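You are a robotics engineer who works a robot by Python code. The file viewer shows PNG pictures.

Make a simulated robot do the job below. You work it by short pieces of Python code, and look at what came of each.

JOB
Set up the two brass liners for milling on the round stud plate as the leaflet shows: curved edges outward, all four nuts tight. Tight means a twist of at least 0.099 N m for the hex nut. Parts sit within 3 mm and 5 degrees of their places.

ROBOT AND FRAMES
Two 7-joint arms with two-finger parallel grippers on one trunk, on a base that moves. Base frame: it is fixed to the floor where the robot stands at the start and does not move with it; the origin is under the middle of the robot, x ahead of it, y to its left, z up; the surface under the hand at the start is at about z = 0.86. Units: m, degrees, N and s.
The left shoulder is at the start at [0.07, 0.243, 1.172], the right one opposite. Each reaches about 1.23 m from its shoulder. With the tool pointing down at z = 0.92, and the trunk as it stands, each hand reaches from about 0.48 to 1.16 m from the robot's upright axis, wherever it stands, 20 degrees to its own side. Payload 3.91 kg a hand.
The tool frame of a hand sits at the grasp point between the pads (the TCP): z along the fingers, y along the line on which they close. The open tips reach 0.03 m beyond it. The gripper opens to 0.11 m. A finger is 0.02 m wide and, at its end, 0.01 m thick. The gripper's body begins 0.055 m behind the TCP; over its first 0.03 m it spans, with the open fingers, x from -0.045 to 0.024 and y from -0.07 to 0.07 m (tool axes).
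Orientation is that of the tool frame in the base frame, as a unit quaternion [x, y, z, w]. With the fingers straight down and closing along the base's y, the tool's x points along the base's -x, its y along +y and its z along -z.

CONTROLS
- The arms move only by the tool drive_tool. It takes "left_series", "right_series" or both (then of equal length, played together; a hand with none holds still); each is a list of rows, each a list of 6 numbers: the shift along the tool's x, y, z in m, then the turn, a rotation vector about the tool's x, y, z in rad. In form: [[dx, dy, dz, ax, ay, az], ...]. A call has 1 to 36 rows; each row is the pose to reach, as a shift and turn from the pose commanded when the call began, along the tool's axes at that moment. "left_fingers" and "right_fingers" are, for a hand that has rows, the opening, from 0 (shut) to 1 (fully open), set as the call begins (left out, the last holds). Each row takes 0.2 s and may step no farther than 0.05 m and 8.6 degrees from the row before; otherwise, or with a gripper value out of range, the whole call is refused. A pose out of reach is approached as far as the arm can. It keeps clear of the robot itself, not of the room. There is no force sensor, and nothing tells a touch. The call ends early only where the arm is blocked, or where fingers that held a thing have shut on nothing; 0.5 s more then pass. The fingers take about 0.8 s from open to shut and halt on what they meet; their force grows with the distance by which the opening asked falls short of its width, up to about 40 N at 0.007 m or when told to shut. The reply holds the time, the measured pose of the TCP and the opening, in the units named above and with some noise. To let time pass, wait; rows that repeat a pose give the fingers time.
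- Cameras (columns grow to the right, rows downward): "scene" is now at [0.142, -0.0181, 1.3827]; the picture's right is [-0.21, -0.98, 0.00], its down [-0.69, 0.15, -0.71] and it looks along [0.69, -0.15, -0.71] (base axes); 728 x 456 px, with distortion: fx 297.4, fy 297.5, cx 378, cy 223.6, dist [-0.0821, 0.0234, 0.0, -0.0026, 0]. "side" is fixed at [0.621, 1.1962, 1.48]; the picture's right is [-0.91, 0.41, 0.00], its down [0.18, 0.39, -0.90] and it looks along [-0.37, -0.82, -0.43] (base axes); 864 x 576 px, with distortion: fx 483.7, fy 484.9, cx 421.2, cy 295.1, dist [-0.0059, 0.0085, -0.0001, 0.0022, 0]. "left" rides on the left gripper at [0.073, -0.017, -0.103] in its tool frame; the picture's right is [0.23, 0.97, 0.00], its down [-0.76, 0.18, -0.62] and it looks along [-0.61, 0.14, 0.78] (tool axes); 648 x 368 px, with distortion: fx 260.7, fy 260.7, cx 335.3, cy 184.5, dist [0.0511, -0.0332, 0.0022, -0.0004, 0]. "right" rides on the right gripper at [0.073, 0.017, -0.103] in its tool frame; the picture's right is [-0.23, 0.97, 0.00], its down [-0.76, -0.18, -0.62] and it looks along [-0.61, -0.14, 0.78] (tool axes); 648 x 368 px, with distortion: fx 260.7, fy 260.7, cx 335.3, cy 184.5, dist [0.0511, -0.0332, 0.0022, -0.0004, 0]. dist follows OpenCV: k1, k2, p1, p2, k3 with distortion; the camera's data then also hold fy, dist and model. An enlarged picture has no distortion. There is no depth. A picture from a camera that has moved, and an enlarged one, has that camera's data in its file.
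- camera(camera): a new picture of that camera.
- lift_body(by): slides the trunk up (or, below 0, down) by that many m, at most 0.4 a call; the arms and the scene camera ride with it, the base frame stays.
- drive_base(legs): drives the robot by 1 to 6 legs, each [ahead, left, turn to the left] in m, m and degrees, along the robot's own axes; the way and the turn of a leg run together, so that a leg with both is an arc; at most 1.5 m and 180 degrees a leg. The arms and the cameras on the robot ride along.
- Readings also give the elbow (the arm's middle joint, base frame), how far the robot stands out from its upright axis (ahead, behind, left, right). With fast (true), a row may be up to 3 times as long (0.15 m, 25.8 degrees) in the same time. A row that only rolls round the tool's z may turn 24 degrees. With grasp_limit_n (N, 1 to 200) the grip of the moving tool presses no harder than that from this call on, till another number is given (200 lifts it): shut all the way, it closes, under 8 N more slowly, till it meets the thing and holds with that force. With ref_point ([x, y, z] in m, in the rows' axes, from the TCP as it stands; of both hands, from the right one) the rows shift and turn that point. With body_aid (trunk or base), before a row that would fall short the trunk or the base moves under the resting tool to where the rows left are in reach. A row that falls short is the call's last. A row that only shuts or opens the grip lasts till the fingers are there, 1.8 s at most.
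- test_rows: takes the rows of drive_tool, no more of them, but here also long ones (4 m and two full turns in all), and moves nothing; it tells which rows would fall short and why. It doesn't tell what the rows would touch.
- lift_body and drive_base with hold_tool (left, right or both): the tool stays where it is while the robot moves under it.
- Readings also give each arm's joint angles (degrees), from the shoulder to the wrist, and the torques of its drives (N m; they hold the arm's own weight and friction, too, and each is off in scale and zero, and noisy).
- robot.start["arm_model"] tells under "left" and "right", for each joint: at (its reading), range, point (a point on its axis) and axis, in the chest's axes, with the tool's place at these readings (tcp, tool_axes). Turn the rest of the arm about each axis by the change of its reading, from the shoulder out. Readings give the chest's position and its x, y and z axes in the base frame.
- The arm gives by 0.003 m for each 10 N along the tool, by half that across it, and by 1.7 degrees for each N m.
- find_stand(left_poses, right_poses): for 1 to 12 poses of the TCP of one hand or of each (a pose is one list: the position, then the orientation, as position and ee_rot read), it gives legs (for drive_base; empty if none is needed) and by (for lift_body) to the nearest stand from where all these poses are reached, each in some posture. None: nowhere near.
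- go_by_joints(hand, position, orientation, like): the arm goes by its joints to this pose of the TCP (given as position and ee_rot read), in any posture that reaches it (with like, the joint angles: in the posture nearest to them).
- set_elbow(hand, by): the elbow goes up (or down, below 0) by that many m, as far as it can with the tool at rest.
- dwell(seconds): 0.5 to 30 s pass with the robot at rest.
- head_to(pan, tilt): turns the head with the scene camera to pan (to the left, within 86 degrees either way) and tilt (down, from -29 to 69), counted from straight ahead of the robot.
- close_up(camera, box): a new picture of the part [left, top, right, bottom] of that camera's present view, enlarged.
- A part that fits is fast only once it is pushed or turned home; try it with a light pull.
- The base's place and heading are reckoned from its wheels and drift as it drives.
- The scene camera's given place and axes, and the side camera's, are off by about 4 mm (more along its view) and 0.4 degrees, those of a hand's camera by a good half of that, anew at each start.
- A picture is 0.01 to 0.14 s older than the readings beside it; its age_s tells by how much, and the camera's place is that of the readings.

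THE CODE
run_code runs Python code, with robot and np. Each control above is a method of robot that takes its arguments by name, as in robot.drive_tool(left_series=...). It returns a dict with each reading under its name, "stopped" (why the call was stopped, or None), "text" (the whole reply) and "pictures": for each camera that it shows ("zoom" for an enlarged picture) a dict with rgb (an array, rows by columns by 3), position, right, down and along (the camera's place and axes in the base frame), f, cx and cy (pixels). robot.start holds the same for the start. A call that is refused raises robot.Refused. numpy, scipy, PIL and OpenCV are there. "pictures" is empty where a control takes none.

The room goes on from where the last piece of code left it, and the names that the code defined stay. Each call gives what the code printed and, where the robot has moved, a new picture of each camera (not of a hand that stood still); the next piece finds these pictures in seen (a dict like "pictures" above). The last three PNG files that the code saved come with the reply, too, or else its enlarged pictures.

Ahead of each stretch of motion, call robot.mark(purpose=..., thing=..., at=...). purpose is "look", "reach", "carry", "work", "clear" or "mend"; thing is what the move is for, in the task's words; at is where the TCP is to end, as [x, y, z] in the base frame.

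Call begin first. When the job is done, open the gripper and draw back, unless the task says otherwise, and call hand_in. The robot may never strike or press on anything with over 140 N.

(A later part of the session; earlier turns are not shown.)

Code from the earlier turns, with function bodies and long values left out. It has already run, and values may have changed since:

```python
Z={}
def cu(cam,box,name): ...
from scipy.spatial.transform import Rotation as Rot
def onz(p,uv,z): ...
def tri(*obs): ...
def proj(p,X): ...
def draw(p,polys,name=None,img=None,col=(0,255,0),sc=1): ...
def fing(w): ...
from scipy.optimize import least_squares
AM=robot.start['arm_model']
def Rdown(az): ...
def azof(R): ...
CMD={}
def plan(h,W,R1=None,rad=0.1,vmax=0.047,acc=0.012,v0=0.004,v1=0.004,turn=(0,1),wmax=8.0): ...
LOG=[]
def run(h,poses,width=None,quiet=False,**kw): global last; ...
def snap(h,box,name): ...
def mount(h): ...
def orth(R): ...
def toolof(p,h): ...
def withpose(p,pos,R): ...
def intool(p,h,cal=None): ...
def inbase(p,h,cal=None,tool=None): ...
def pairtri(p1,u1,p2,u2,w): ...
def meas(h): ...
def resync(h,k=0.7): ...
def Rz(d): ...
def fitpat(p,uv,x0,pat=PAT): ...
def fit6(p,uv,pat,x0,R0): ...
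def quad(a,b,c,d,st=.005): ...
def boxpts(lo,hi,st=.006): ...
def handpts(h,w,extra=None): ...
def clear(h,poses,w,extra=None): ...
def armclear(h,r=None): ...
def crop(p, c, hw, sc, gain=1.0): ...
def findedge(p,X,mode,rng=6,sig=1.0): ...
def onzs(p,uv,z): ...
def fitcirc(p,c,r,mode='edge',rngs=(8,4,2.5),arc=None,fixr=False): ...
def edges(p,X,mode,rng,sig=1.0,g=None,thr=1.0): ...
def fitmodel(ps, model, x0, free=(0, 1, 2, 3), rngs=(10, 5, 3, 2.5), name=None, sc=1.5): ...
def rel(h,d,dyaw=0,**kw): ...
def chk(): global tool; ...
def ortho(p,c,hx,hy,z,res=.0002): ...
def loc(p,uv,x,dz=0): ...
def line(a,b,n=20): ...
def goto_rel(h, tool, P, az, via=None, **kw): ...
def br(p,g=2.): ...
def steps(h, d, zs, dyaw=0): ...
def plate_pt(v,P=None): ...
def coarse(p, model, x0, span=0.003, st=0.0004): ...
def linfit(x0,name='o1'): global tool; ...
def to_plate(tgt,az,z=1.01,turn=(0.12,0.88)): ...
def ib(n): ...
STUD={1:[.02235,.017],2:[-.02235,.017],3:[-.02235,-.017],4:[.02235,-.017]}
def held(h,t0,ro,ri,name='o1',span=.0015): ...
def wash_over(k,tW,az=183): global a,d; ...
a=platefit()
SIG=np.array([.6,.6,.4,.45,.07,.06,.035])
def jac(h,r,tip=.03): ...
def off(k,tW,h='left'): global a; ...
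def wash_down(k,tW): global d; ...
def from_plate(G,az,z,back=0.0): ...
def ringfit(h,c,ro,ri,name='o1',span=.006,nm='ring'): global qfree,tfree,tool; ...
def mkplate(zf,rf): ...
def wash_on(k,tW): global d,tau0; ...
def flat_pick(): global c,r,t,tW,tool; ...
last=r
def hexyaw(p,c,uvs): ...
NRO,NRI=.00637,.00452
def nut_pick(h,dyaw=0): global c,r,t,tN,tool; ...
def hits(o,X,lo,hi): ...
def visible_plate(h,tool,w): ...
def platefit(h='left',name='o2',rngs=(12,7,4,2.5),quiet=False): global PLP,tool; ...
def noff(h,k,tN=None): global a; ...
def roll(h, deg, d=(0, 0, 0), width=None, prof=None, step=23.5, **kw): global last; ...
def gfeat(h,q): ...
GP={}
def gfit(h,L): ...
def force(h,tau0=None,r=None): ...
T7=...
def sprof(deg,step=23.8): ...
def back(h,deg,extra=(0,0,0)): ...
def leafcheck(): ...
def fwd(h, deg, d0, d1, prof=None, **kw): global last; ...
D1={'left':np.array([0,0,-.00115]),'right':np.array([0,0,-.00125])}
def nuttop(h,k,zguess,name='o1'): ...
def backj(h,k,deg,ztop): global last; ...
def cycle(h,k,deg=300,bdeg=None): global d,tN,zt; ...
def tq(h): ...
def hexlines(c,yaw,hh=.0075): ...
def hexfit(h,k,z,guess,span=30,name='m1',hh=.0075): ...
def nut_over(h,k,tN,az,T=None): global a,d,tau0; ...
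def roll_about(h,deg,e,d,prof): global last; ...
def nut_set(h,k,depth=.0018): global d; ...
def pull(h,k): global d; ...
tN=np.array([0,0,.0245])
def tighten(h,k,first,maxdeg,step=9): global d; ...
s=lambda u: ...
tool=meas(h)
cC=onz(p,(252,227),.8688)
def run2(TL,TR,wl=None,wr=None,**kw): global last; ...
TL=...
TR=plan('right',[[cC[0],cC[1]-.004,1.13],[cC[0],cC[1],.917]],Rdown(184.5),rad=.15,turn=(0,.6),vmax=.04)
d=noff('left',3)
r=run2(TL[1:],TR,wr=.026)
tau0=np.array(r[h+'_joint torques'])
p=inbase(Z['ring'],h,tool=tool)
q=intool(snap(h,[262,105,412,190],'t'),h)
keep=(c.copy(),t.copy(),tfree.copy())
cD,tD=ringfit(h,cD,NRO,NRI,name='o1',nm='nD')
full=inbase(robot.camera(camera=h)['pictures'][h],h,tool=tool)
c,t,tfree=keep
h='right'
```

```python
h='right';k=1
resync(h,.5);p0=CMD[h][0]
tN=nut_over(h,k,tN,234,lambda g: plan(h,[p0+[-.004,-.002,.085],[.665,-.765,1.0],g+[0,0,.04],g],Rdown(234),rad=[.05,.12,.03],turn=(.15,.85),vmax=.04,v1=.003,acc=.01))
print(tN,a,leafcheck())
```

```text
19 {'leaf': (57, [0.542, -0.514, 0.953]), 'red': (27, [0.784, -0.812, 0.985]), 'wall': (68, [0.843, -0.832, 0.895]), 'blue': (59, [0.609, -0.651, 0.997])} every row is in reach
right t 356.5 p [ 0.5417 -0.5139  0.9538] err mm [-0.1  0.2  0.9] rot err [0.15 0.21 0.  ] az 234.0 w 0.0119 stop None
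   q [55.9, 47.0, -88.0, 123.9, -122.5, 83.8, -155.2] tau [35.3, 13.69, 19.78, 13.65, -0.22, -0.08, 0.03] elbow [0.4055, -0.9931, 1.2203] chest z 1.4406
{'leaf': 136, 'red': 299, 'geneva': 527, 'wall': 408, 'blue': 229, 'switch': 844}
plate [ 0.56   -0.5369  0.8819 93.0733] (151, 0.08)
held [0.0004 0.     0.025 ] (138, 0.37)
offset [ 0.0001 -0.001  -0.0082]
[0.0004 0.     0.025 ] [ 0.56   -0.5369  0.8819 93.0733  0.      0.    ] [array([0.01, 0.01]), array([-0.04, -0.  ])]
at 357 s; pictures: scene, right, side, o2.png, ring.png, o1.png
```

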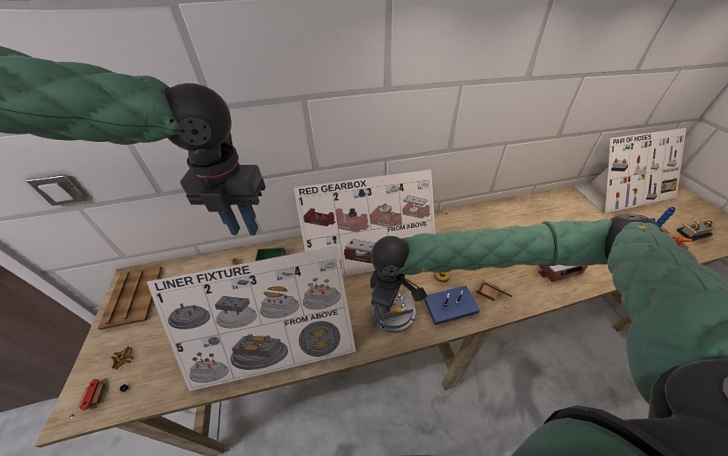

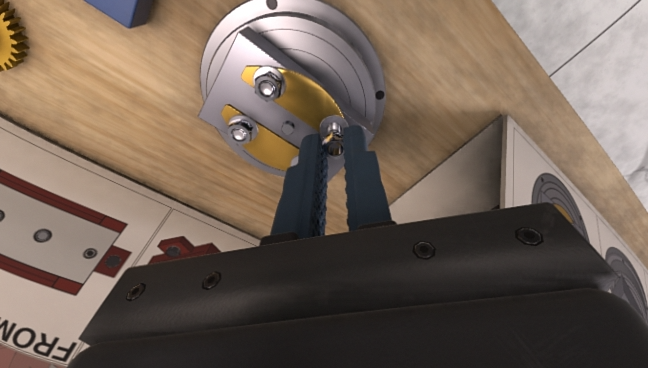

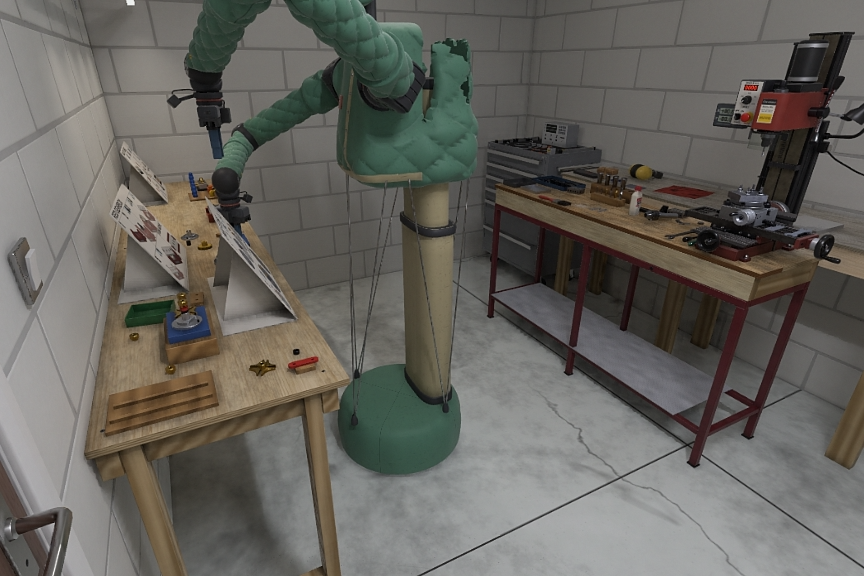

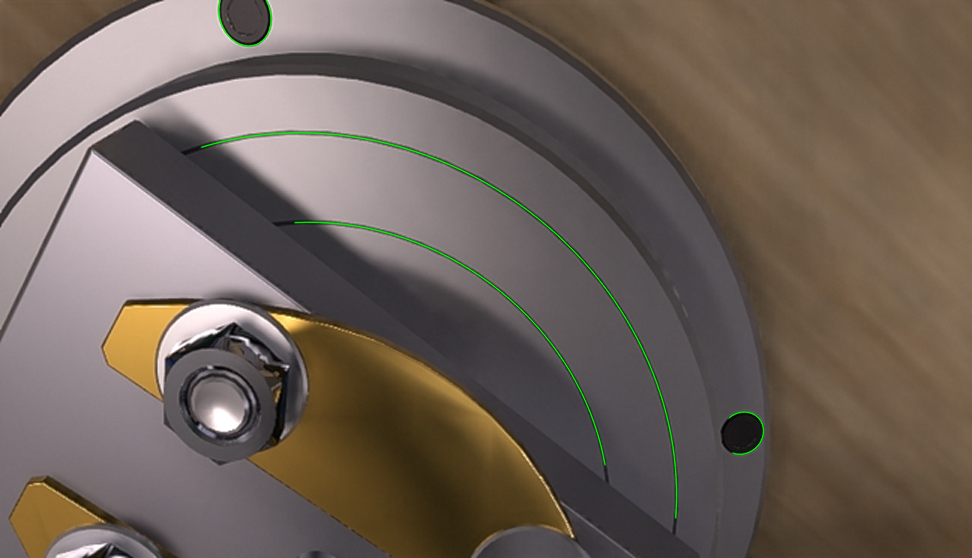

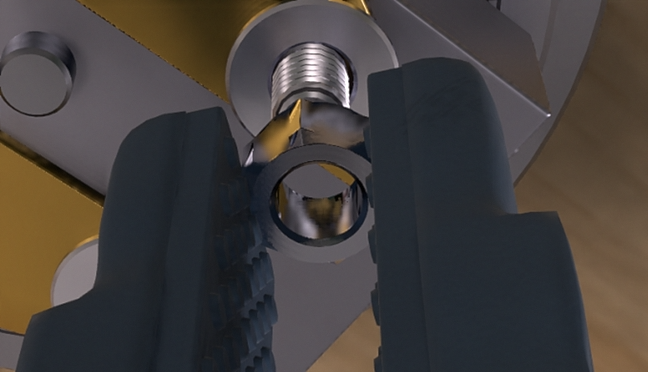

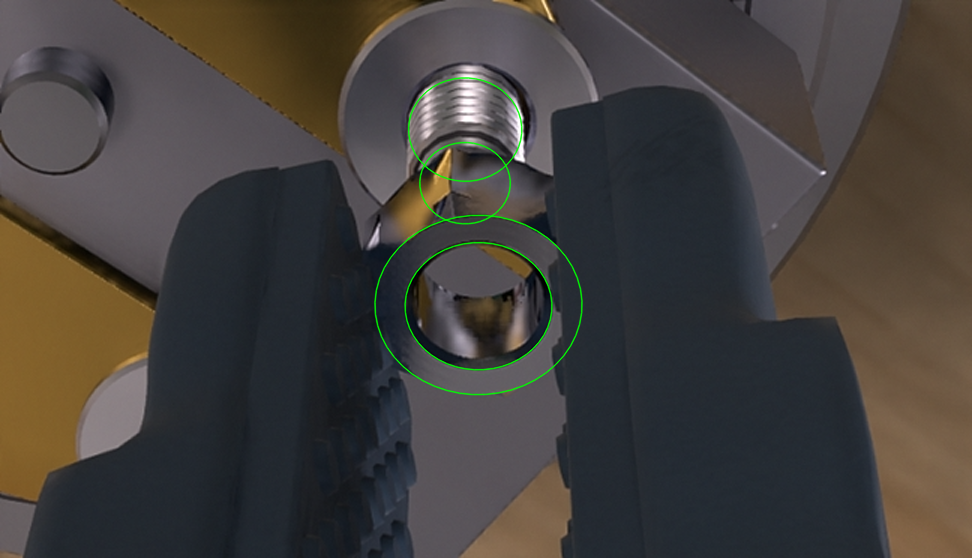

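```python
snap('right',[470,100,648,300],'e1');snap('left',[420,0,528,100],'e2');cu('scene',[320,225,440,365],'e3')
```

```text
at 357 s; pictures: e1.png, e2.png, e3.png
```

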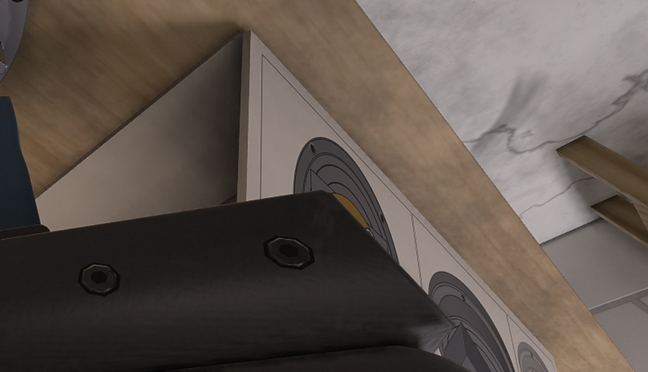

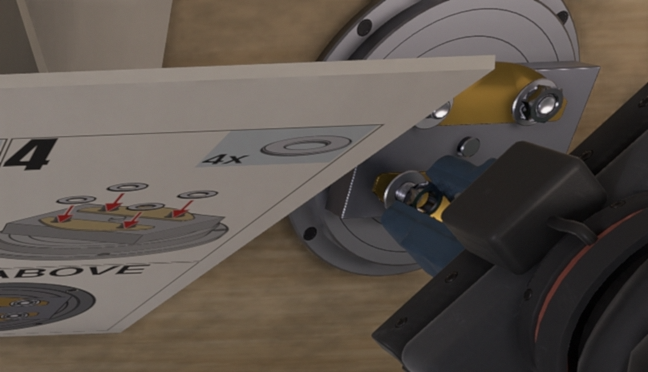

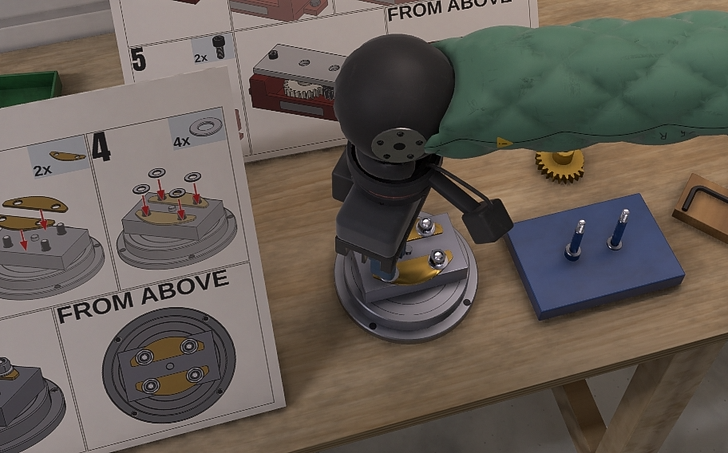

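```python
tR=meas('right');tL=meas('left')
e1=inbase(Z['e1'],'right',tool=tR);e2=inbase(Z['e2'],'left',tool=tL);e3=dict(Z['e3'])
S2=plate_pt(STUD[2]+[.032],a);S3=plate_pt(STUD[3]+[.032],a)
o3=S2-onz(e3,(438,257),S2[2]);o2=S3-onz(e2,(544,102),S3[2]);print('cam offsets',o3,o2)
e3['position']=e3['position']+o3;e2['position']=e2['position']+o2
B,eb=tri((e1,(250,30)),(e2,(122,331)),(e3,(286,406)));T_,et=tri((e2,(495,68)),(e3,(226,69)));print(B,eb,T_,et)
print('edge in right cam',proj(e1,[B+(T_-B)*u for u in(0,.2,.3,.4,.5)]))
for kk in(1,4):
    s=plate_pt(STUD[kk]+[0],a)
    for z in(1.035,1.05,1.065,1.08):
        e=B+(T_-B)*(z-B[2])/(T_[2]-B[2]);v=(e-s)[:2];print(kk,z,round(np.linalg.norm(v)*1000,1),round(np.degrees(np.arctan2(v[1],v[0]))))
t_,M_=mount('right')
def boxl(lo,hi):
    import itertools
    V=np.array(list(itertools.product(*zip(lo,hi))));return [V[[i,j]] for i in range(8) for j in range(i) if (V[i]!=V[j]).sum()==1]
L=[(b@M_.T+t_)@tR[1].T+tR[0] for b in boxl([-.0125,-.0125,-.024],[.0125,.0125,0])]+[b@tR[1].T+tR[0] for b in boxl([-.045,-.016,-.11],[-.02,.016,-.07])+boxl([-.022,-.06,-.115],[.022,.06,-.055])]
draw(crop(e3,(430,200),110,4,1.8),L,'o1');q=dict(e2);q['rgb']=np.clip(q['rgb']*1.8,0,255).astype(np.uint8);draw(q,L,'o2',sc=1.6)
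```

```text
cam offsets [ 0.0034 -0.006   0.    ] [-0.0018 -0.0025 -0.    ]
[ 0.4626 -0.4127  0.8676] [0.23, 0.16, 0.34] [ 0.6103 -0.4041  1.1258] [1.08, 1.08]
edge in right cam [[250.2207  30.5252]
 [247.4054 153.5589]
 [245.6528 230.1514]
 [243.5883 320.3707]
 [241.1208 428.2081]]
1 1.035 109.6 81
1 1.05 111.8 77
1 1.065 114.5 73
1 1.08 117.7 69
4 1.035 108.0 99
4 1.05 107.4 95
4 1.065 107.6 90
4 1.08 108.4 86
at 357 s; pictures: o1.png, o2.png
```

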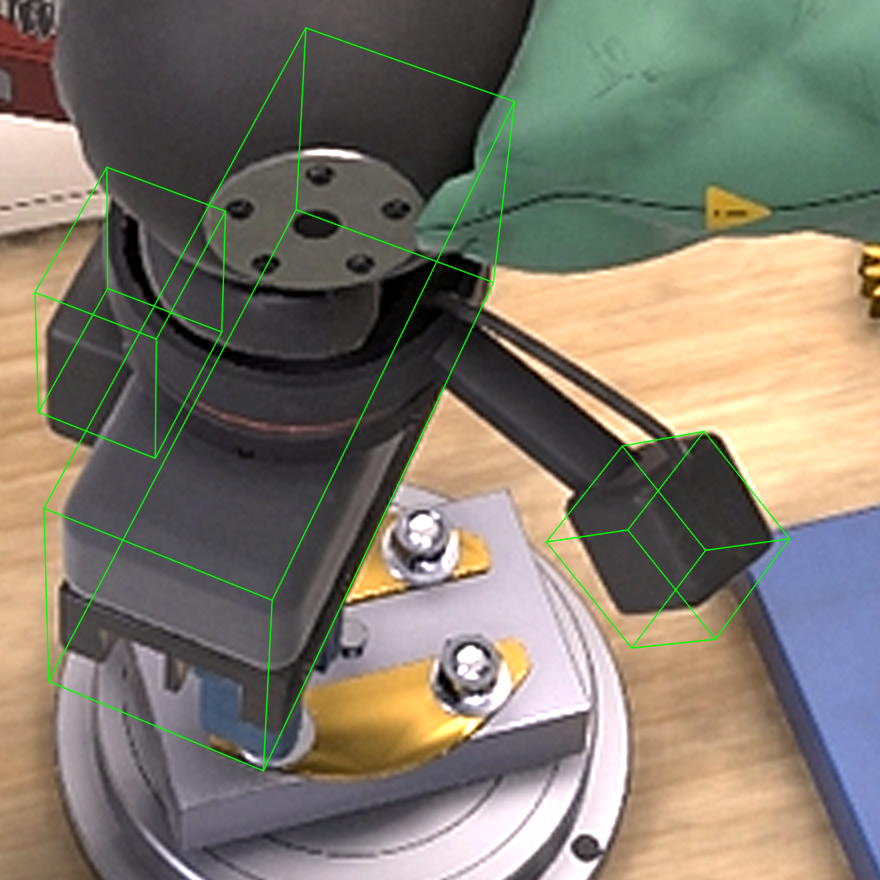

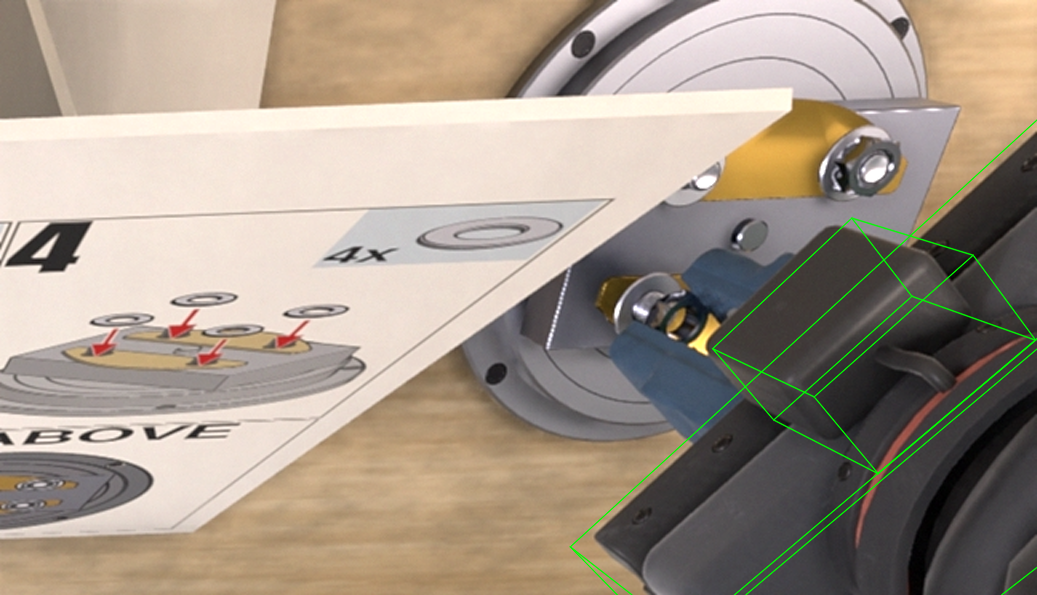

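```python
h='right';k=1
T7[h]=float(np.mean([l['right_joint torques'][6] for l in LOG[-4:]]));print('T7',T7[h])
robot.mark(purpose='carry',thing='nut',at=plate_pt(STUD[k]+[.039+.0245]).tolist())
nut_set(h,k)
t=held(h,tN,NRO,NRI)
```

```text
T7 0.0325
t 357.4 stud-nut mm [ 0.26 -0.26 -2.82] F [0.1 0.2 1.4] tau7 0.09 w 0.0119 az 234.0 q7 -155.4 plate [ 0.5599 -0.536   0.8816 93.0596] elbow z 1.2197
t 358.3 stud-nut mm [ 0.16 -0.   -0.3 ] F [-1.  -2.6  6.7] tau7 0.08 w 0.0119 az 233.9 q7 -155.5 plate [ 0.5595 -0.536   0.8812 93.0244] elbow z 1.216
held [0.0008 0.0001 0.025 ] (138, 0.4)
at 358 s; pictures: scene, right, side, o2.png, ring.png, o1.png
```

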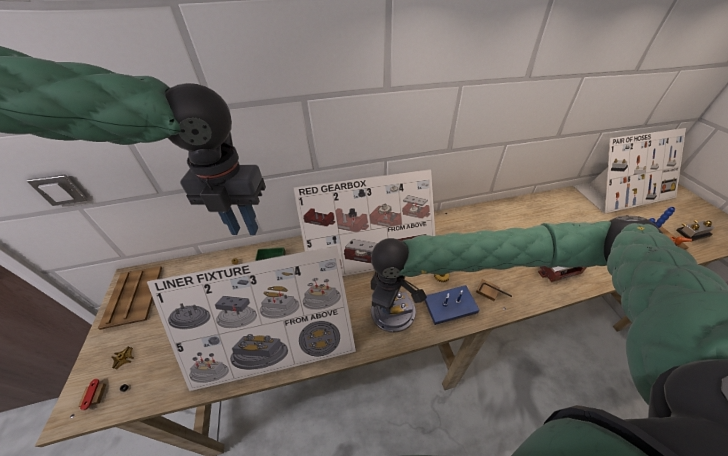

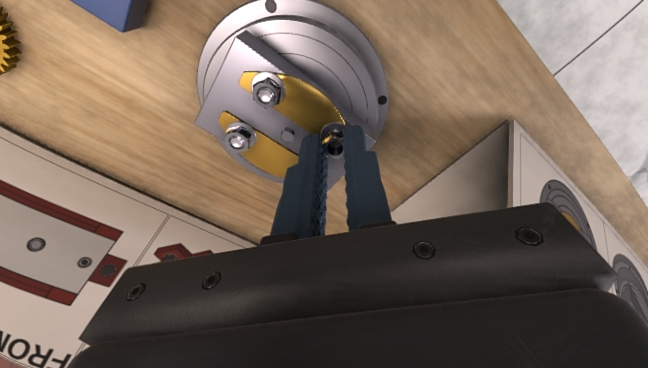

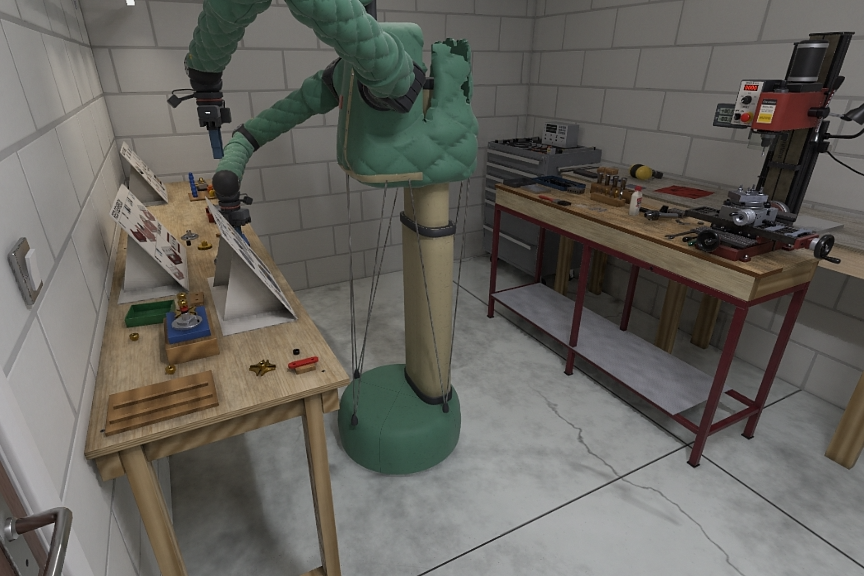

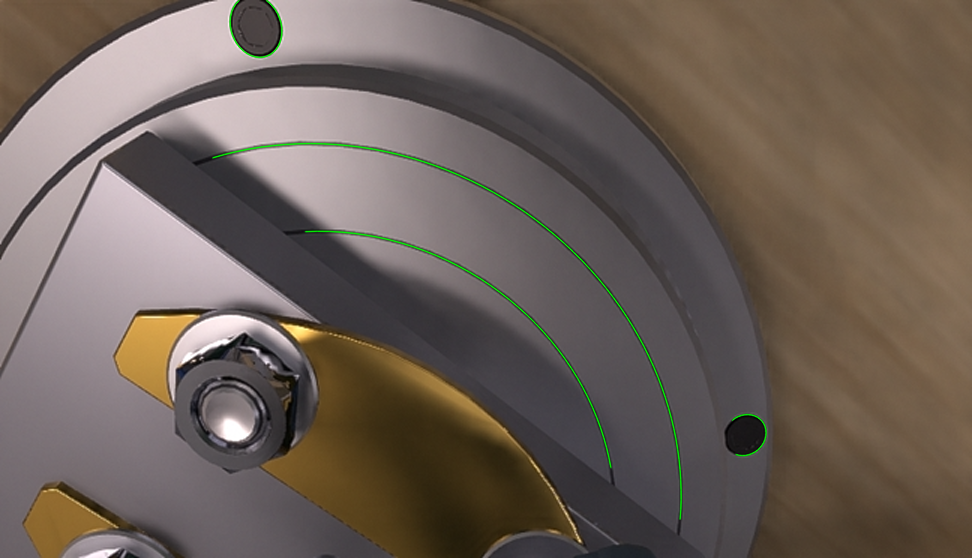

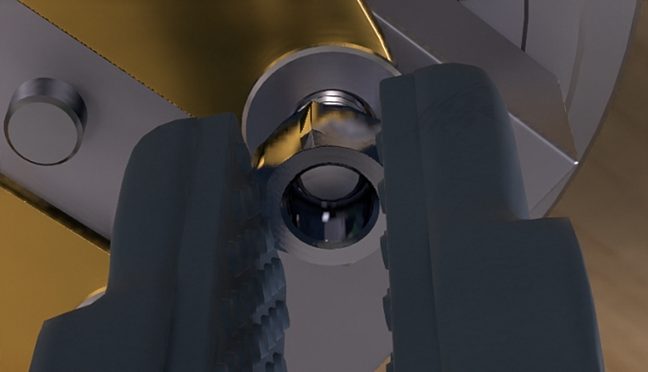

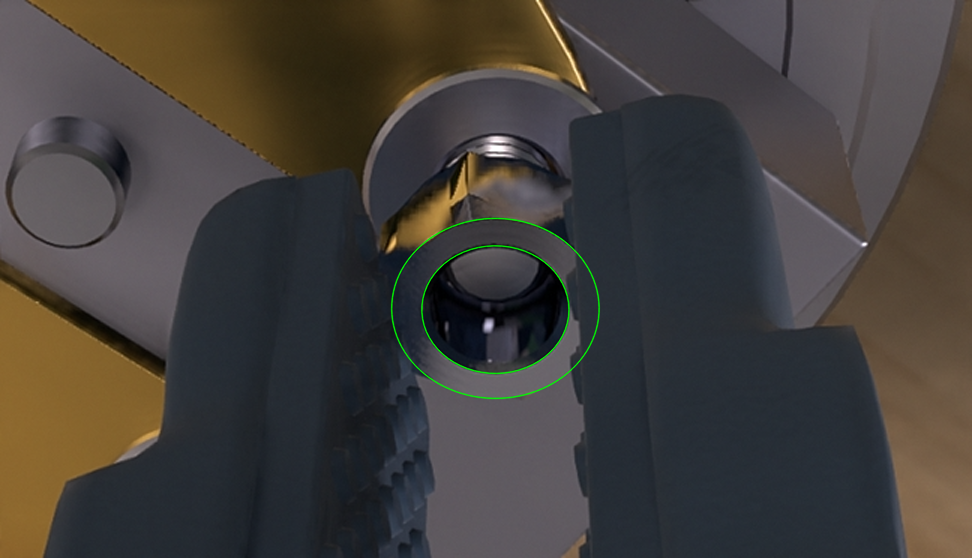

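```python
MS=np.array([1,1,1,1,-1,-1,-1.])
def gmir(q): return (gfeat('left',np.array(q)*MS)[:,:28]@GP['left'][:28])*MS
Q=np.array([l['right_joint angles'] for l in LOG]);TT=np.array([l['right_joint torques'] for l in LOG]);tm=np.array([l['time'] for l in LOG])
i0=(tm>200)&(tm<345)
Qs=np.vstack([Q[i0].mean(0),Q[tm>346][:-1]]);Ts=np.vstack([TT[i0].mean(0),TT[tm>346][:-1]])
G=np.array([gmir(q) for q in Qs]);print(np.round(G,2));print(np.round(Ts,2));print(SIG,TT[i0].std(0))
```

```text
[[35.6   8.13 16.29 -0.68 -0.4  -0.08 -0.  ]
 [44.43 15.56 17.1   3.6   0.7  -0.1   0.01]
 [44.69 15.89 16.67  3.6   0.71 -0.11  0.01]
 [44.58 15.95 16.7   3.6   0.72 -0.1   0.01]
 [36.67  9.87 15.52  8.2   1.37 -0.08  0.01]
 [36.61  9.97 15.49  8.26  1.38 -0.08  0.01]]
[[35.73 12.16 22.33  1.05 -0.15  0.04  0.03]
 [43.97 23.57 23.58  7.3  -0.28  0.11  0.02]
 [45.63 23.05 22.93  6.8  -0.15  0.01  0.05]
 [44.42 23.18 22.18  7.06 -0.14  0.    0.03]
 [35.3  13.69 19.78 13.65 -0.22 -0.08  0.03]
 [34.65 13.88 19.34 12.82 -0.18 -0.03  0.09]]
[0.6   0.6   0.4   0.45  0.07  0.06  0.035] [0.8131 1.2164 0.7235 0.4781 0.0782 0.0748 0.0649]
at 358 s; pictures: none, as the robot has not moved
```

```python
def pfeat(h,q):
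    m=AM[h];R=np.eye(3);t=np.zeros(3);P=[];A=[]
    for i in range(7):
        p=np.array(m['point'][i]);a_=np.array(m['axis'][i]);a_=a_/np.linalg.norm(a_);P.append(R@p+t);A.append(R@a_)
        Ri=Rot.from_rotvec(a_*np.radians(q[i]-m['at'][i])).as_matrix();t=R@(p-Ri@p)+t;R=R@Ri
    pts=[(P[1],0),(P[2],1),(P[3],2),(P[4],3),(P[5],4),(R@np.array(m['tcp'])+t,6)];g=np.array([0,0,9.81])
    return np.array([[A[j]@np.cross(X-P[j],g) if j<=l else 0 for X,l in pts] for j in range(7)])
LL=[l for l in LOG if 'left_joint torques' in l]
FL=np.array([pfeat('left',l['left_joint angles']) for l in LL]);TLq=np.array([l['left_joint torques'] for l in LL])
FR=np.array([pfeat('right',q) for q in Qs]);wR=np.r_[4,np.ones(len(Qs)-1)][:,None]
def f(x):
    m=x[:6];return np.r_[((FL@m*(1+x[6:13])+x[13:20]-TLq)/SIG).ravel(),((FR@m*(1+x[20:27])+x[27:34]-Ts)/SIG*wR).ravel(),x[6:13]/.08,x[20:27]/.08,x[13:20]/SIG/5,x[27:34]/SIG/5,m/10]
s_=least_squares(f,np.zeros(34),loss='soft_l1');x=s_.x;print(x.round(2))
print(np.median(abs(FL@x[:6]*(1+x[6:13])+x[13:20]-TLq),0)*1.48);print((FR@x[:6]*(1+x[20:27])+x[27:34]-Ts).round(2))
```

```text
[-0.22  4.49  2.25  3.55  3.87 -1.13 -0.06 -0.04 -0.17 -0.13  0.01 -0.02 -0.    1.99  2.49 -1.31  1.34  0.05  0.05  0.19 -0.08  0.32  0.14  0.13
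 -0.   -0.   -0.    0.9   0.73  0.93  1.99 -0.19  0.02  0.03]
[0.5611 0.5972 0.2778 0.3655 0.0867 0.0947 0.0448]
[[-0.09 -0.01 -0.07  0.01 -0.   -0.01  0.  ]
 [ 0.79 -1.05 -0.13 -0.31  0.11 -0.06  0.01]
 [-0.56 -0.04 -0.    0.23 -0.03  0.03 -0.02]
 [ 0.52 -0.11  0.77 -0.04 -0.03  0.06 -0.  ]
 [ 0.25  0.49  0.52 -0.69  0.06  0.11 -0.  ]
 [ 0.85  0.44  0.92  0.23  0.02  0.06 -0.06]]
at 358 s; pictures: none, as the robot has not moved
```

```python
PX=x.copy();FREE=[(q,t_) for q,t_ in zip(Qs,Ts)]
def refit():
    global PX,FR,Ts,wR
    FR=np.array([pfeat('right',q) for q,_ in FREE]);Ts=np.array([t_ for _,t_ in FREE]);wR=np.r_[4,np.ones(len(FREE)-1)][:,None]
    def ff(y):
        m=PX[:6];return np.r_[((FR@m*(1+y[:7])+y[7:]-Ts)/SIG*wR).ravel(),y[:7]/.15,y[7:]/SIG/5]
    PX[20:34]=least_squares(ff,PX[20:34],loss='soft_l1').x;T7['right']=PX[33]
def addfree(): FREE.append((np.array(last['right_joint angles']),np.array(last['right_joint torques'])));refit()
def force(h,tau0=None,r=None):
    r=r or last;J=jac(h,r)[:3,:6];q=r[h+'_joint angles']
    t0=gfeat(h,q)@GP[h] if h=='left' else pfeat(h,q)@PX[:6]*(1+PX[20:27])+PX[27:34]
    dt=(np.array(r[h+'_joint torques'])-t0)[:6]
    return -np.linalg.lstsq(J.T/SIG[:6,None],dt/SIG[:6],rcond=None)[0]
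refit();h='right';k=1;print(force(h))
tN=np.array([.0006,.0001,.025]);z0=d[2]
robot.mark(purpose='work',thing='nut',at=plate_pt(STUD[k]+[.032+.0245]).tolist())
roll_about(h,300,tN,np.r_[0,-.0001,-.0006],np.r_[8,20,36,np.linspace(56,286,11),300]);d=noff(h,k)
print('drop',d[2]-z0,leafcheck(),armclear(h));t=held(h,tN,NRO,NRI)
```

```text
[-1.1763 -3.1263  7.3128]
t 361.7 stud-nut mm [0.1  0.43 0.84] F [ 0.7 -1.7  9.1] tau7 0.07 w 0.0119 az 294.0 q7 115.0 plate [ 0.5597 -0.5359  0.8824 92.9233] elbow z 0.9678
drop 0.0011421108709047667 [array([ 0.04, -0.01]), array([0.01, 0.03])] {'leaf': 134, 'red': 295, 'geneva': 524, 'wall': 408, 'blue': 170, 'switch': 844}
held [0.0007 0.0001 0.025 ] (134, 0.37)
at 362 s; pictures: scene, right, side, o2.png, ring.png, o1.png
```

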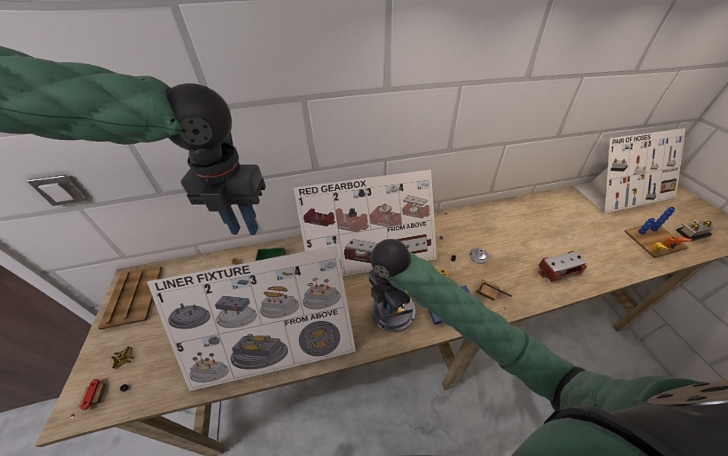

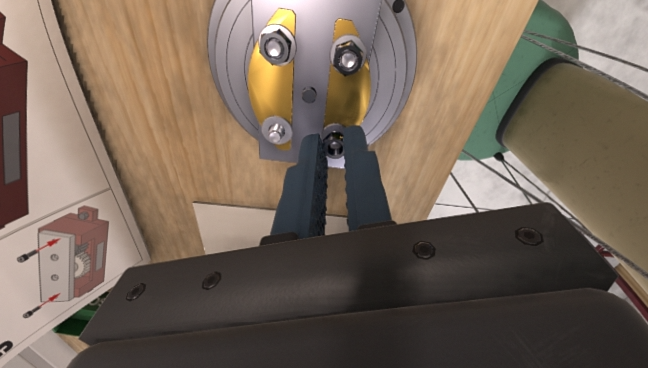

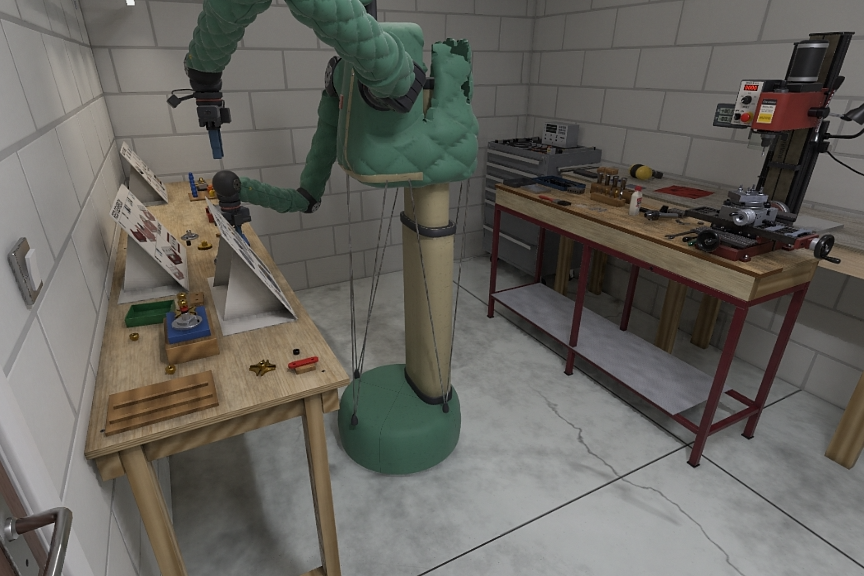

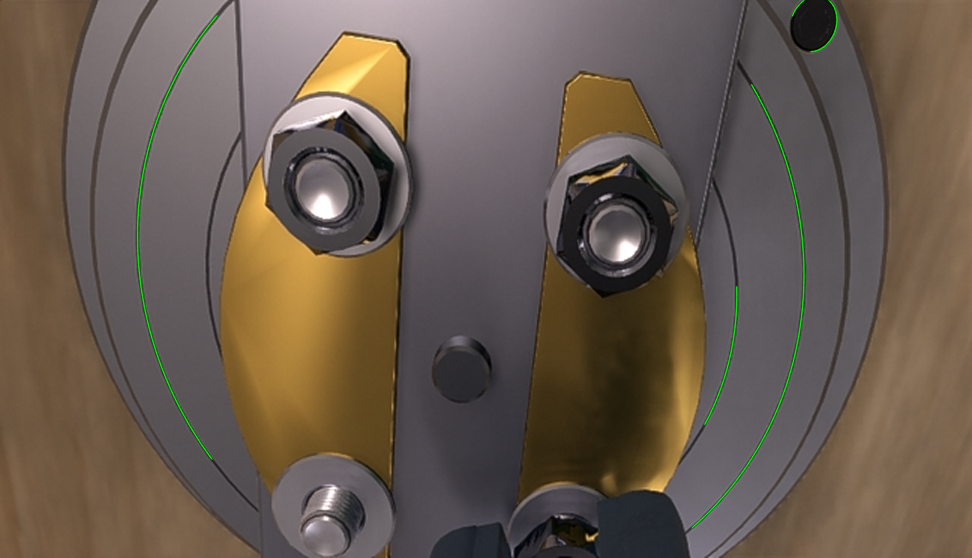

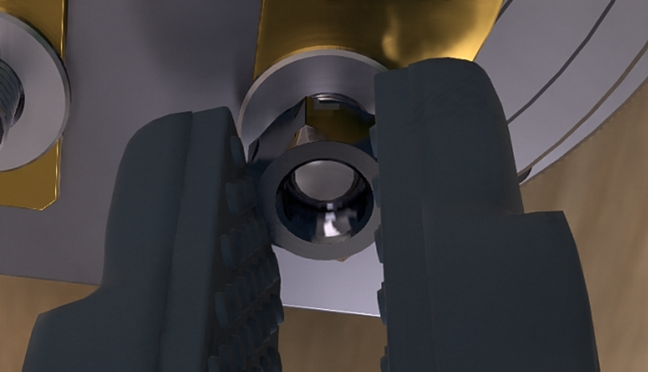

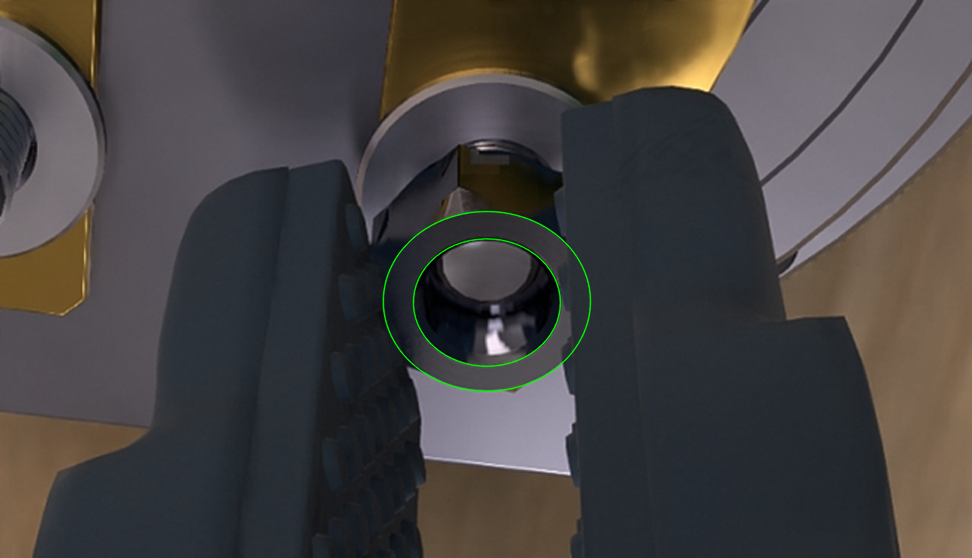

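```python
h='right';k=1
print('rise',pull(h,k),last['right_elbow'],last['right_joint angles'])
```

```text
t 362.4 stud-nut mm [0.1  0.41 0.85] F [ 2.9 -2.  -4.6] tau7 -0.01 w 0.0119 az 294.0 q7 117.9 plate [ 0.5598 -0.536   0.8824 92.9667] elbow z 0.9849
rise -1.2677204462518965e-05 [0.2229, -0.878, 0.9849] [14.5, 30.1, -38.8, 123.3, -145.3, 111.5, 117.9]
at 362 s; pictures: scene, side, pl.png, o2.png
```

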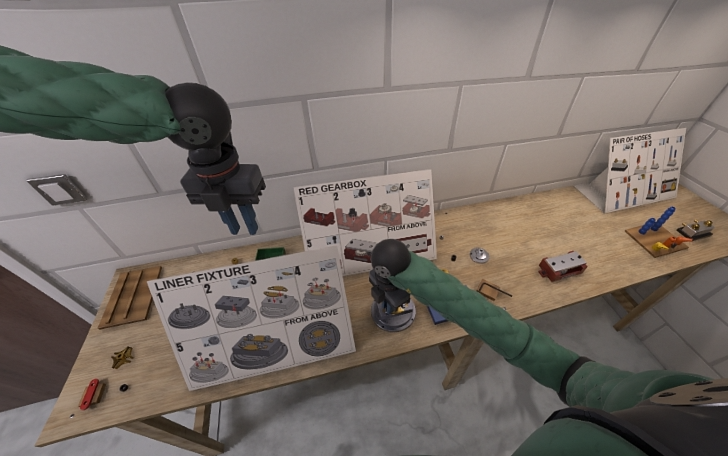

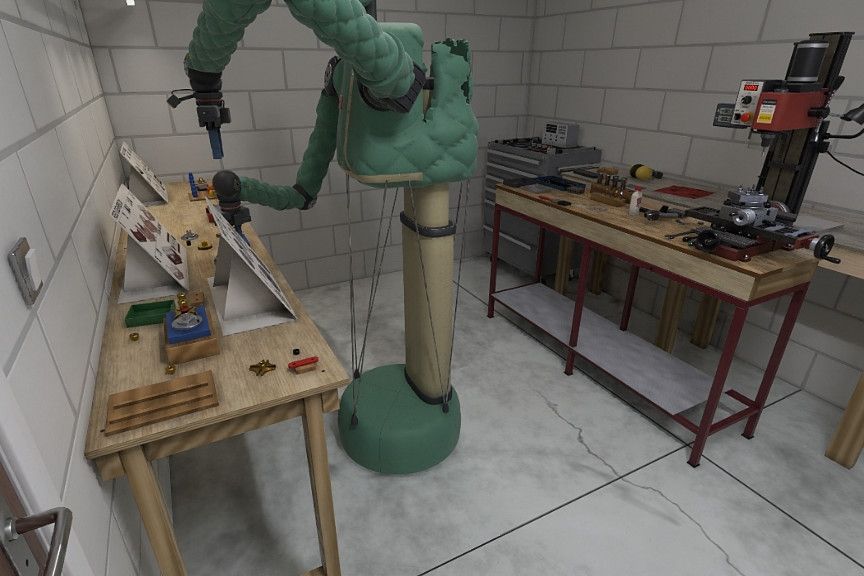

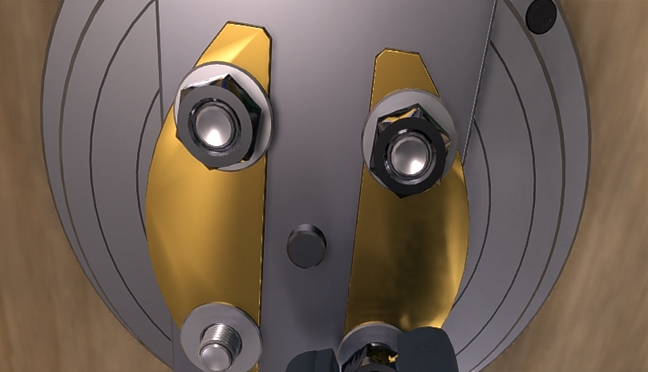

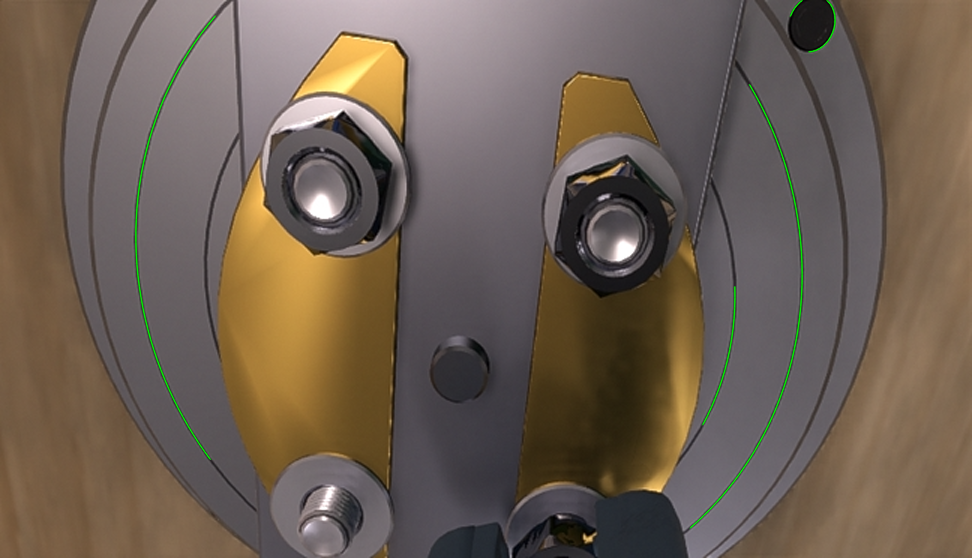

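```python
h='right';k=1
r=back(h,300,extra=(0,0,-.0012));addfree();tN=np.array([0,0,.0245]);d=noff(h,k);zt=nuttop(h,k,.0376);hexfit(h,k,zt,azof(tool[1]),20);print(leafcheck(),CMD[h][0])
```

```text
t 365.9 stud-nut mm [-0.3  -0.79  0.69] F [0.4 0.2 0.2] tau7 -0.11 w 0.02 az 234.1 q7 -153.2 plate [ 0.56   -0.5362  0.8824 92.9845] elbow z 1.2473
ring [ 0.5416 -0.515   0.92  ] (161, 0.35) in tool [ 0.0011 -0.0001  0.0249] | free z [ 0.0013 -0.0001  0.0247] (160, 0.32)
nut top over plate mm: by axis 37.07, by size 37.83
nut yaw 235.1 (mod 60: 55.1), lag 1.0
[array([ 0.03, -0.01]), array([0.05, 0.  ])] [ 0.542  -0.5158  0.9426]
at 366 s; pictures: scene, right, side, o1.png, hx.png, m1.png
```

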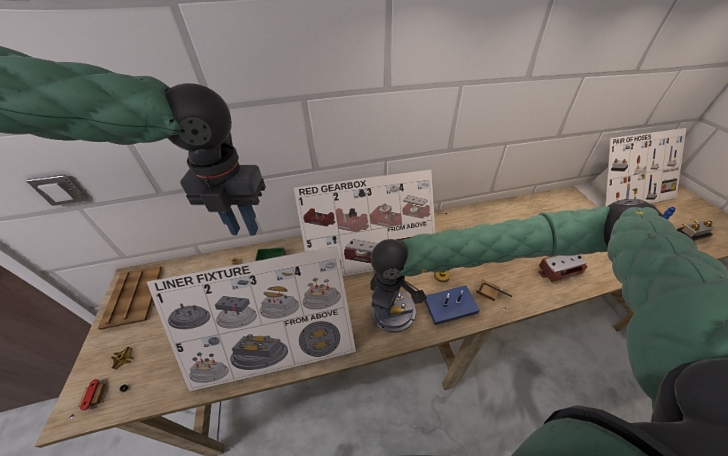

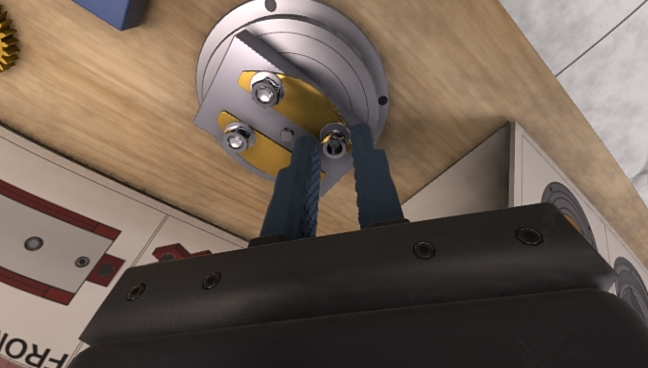

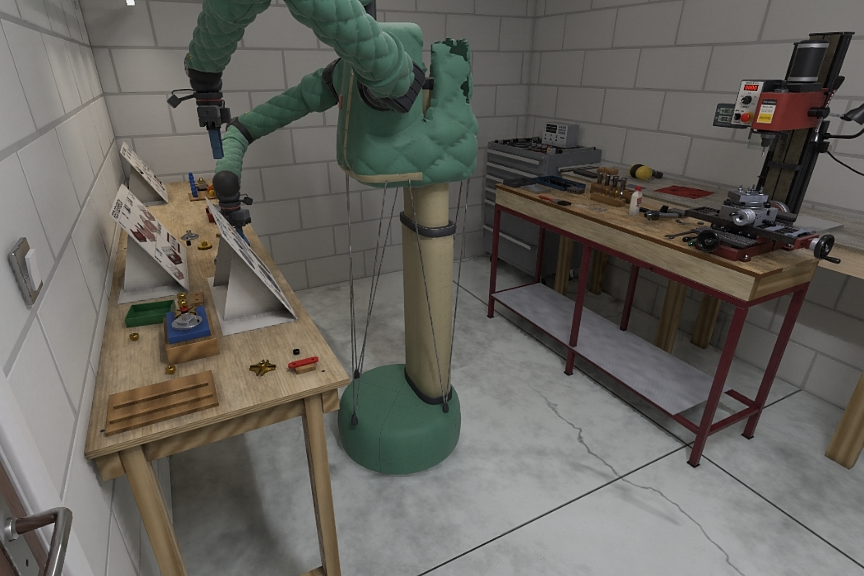

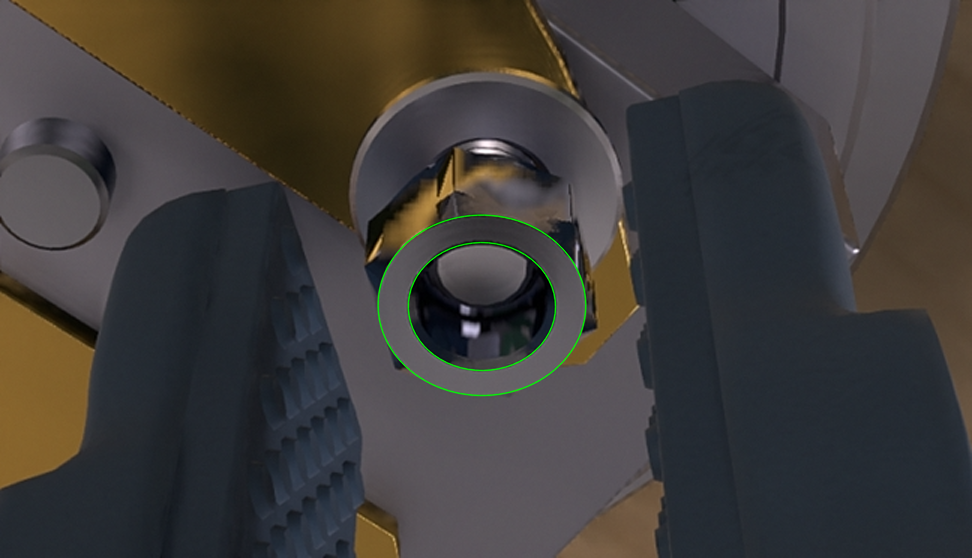

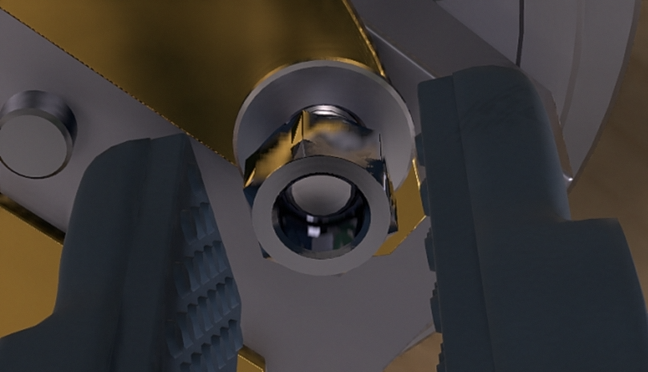

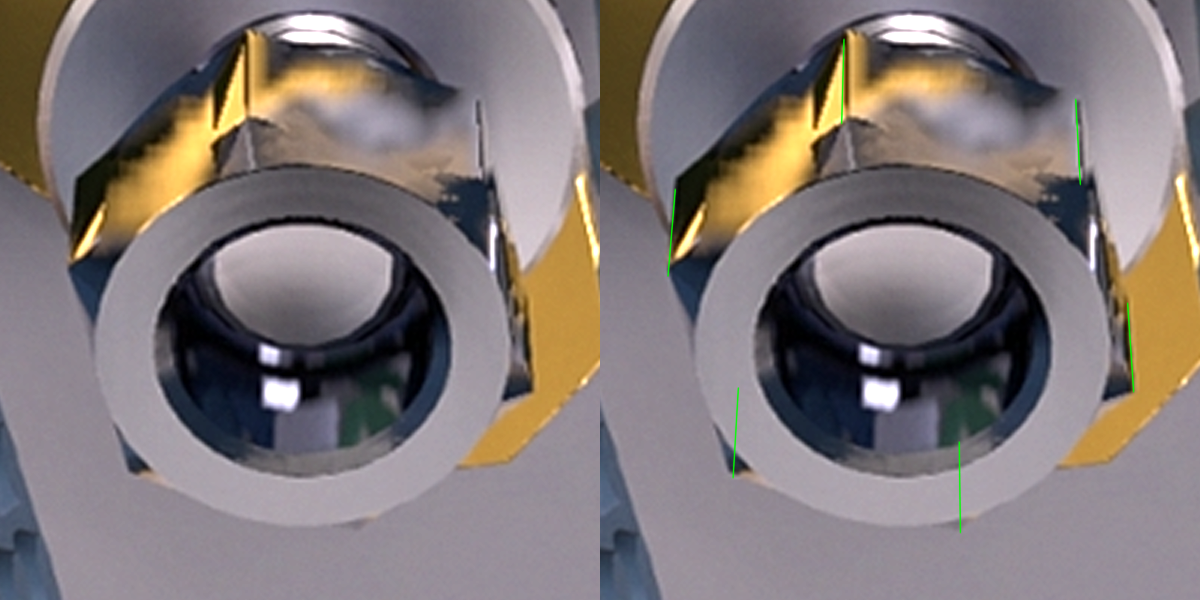

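```python
D1['right']=np.array([.0004,.0001,-.0002])
def rcycle(h,k,deg=300,bdeg=None):
    global d,zt
    e=np.r_[d[:2],0];d0=e*.9 if np.linalg.norm(e)>.0006 else np.zeros(3);bdeg=bdeg or deg
    zerr=(zt-.032-.0067)+d[2]+.0002     # how far the hand should go up to hold the nut at 24.7 mm
    P0=CMD[h][0]+e*.8+[0,0,zerr*.7]
    r=fwd(h,deg,d0,D1[h]*deg/300);d=noff(h,k);F=force(h)
    assert np.linalg.norm(F)<14 and r[h+'_width']<.0128 and abs(r[h+'_joint torques'][6]-T7[h])<.22
    D1[h]=D1[h]+.25*F*np.array([.00015,.00015,.00028]);zt-=.00125*deg/360
    P1=P0+[0,0,-.00125*deg/360]+(D1[h]+[0,0,.00104])*(deg-bdeg)/300
    r=roll(h,-bdeg,d=P1-CMD[h][0],width=.0208,prof=np.r_[0,sprof(-bdeg)]);addfree()
    d=noff(h,k);z=nuttop(h,k,zt);z2=(tool[0]+tool[1]@tfree)[2]-a[2];z=(z+z2)/2;lc=leafcheck();print(lc)
    assert abs(z-zt)<.0006 and abs(np.array(lc)).max()<.3
    zt=(zt+z)/2
zt=.0375
rcycle('right',1);rcycle('right',1)
```

```text
t 369.8 stud-nut mm [0.11 0.02 1.87] F [-3.6  0.7 -0.2] tau7 0.03 w 0.0121 az 293.9 q7 125.9 plate [ 0.5607 -0.5361  0.8819 92.9563] elbow z 1.0353
t 373.5 stud-nut mm [-0.64 -0.31  2.08] F [0.4 0.4 0. ] tau7 0.01 w 0.0211 az 234.1 q7 -151.1 plate [ 0.561  -0.5358  0.8815 92.9694] elbow z 1.2739
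ring [ 0.5426 -0.5145  0.9179] (161, 0.36) in tool [0.0009 0.0004 0.0247] | free z [0.0011 0.0005 0.0242] (161, 0.27)
nut top over plate mm: by axis 36.00, by size 36.92
[array([0.05, 0.01]), array([0.03, 0.04])]
t 377.5 stud-nut mm [-0.18  0.66  3.19] F [ 2.  -0.7 -1.3] tau7 0.05 w 0.012 az 293.7 q7 128.7 plate [ 0.5606 -0.5363  0.8818 92.8608] elbow z 1.0525
t 381.2 stud-nut mm [0.16 0.1  3.66] F [0.2 0.5 0.6] tau7 0.09 w 0.0209 az 234.0 q7 -150.2 plate [ 0.5598 -0.5364  0.8825 93.0217] elbow z 1.2857
ring [ 0.5415 -0.5151  0.9179] (161, 0.34) in tool [0.     0.     0.0241] | free z [0.0003 0.0001 0.0237] (162, 0.26)
nut top over plate mm: by axis 35.03, by size 35.83
[array([0.01, 0.01]), array([ 0.02, -0.05])]
at 381 s; pictures: scene, side, o2.png, ring.png, o1.png
```

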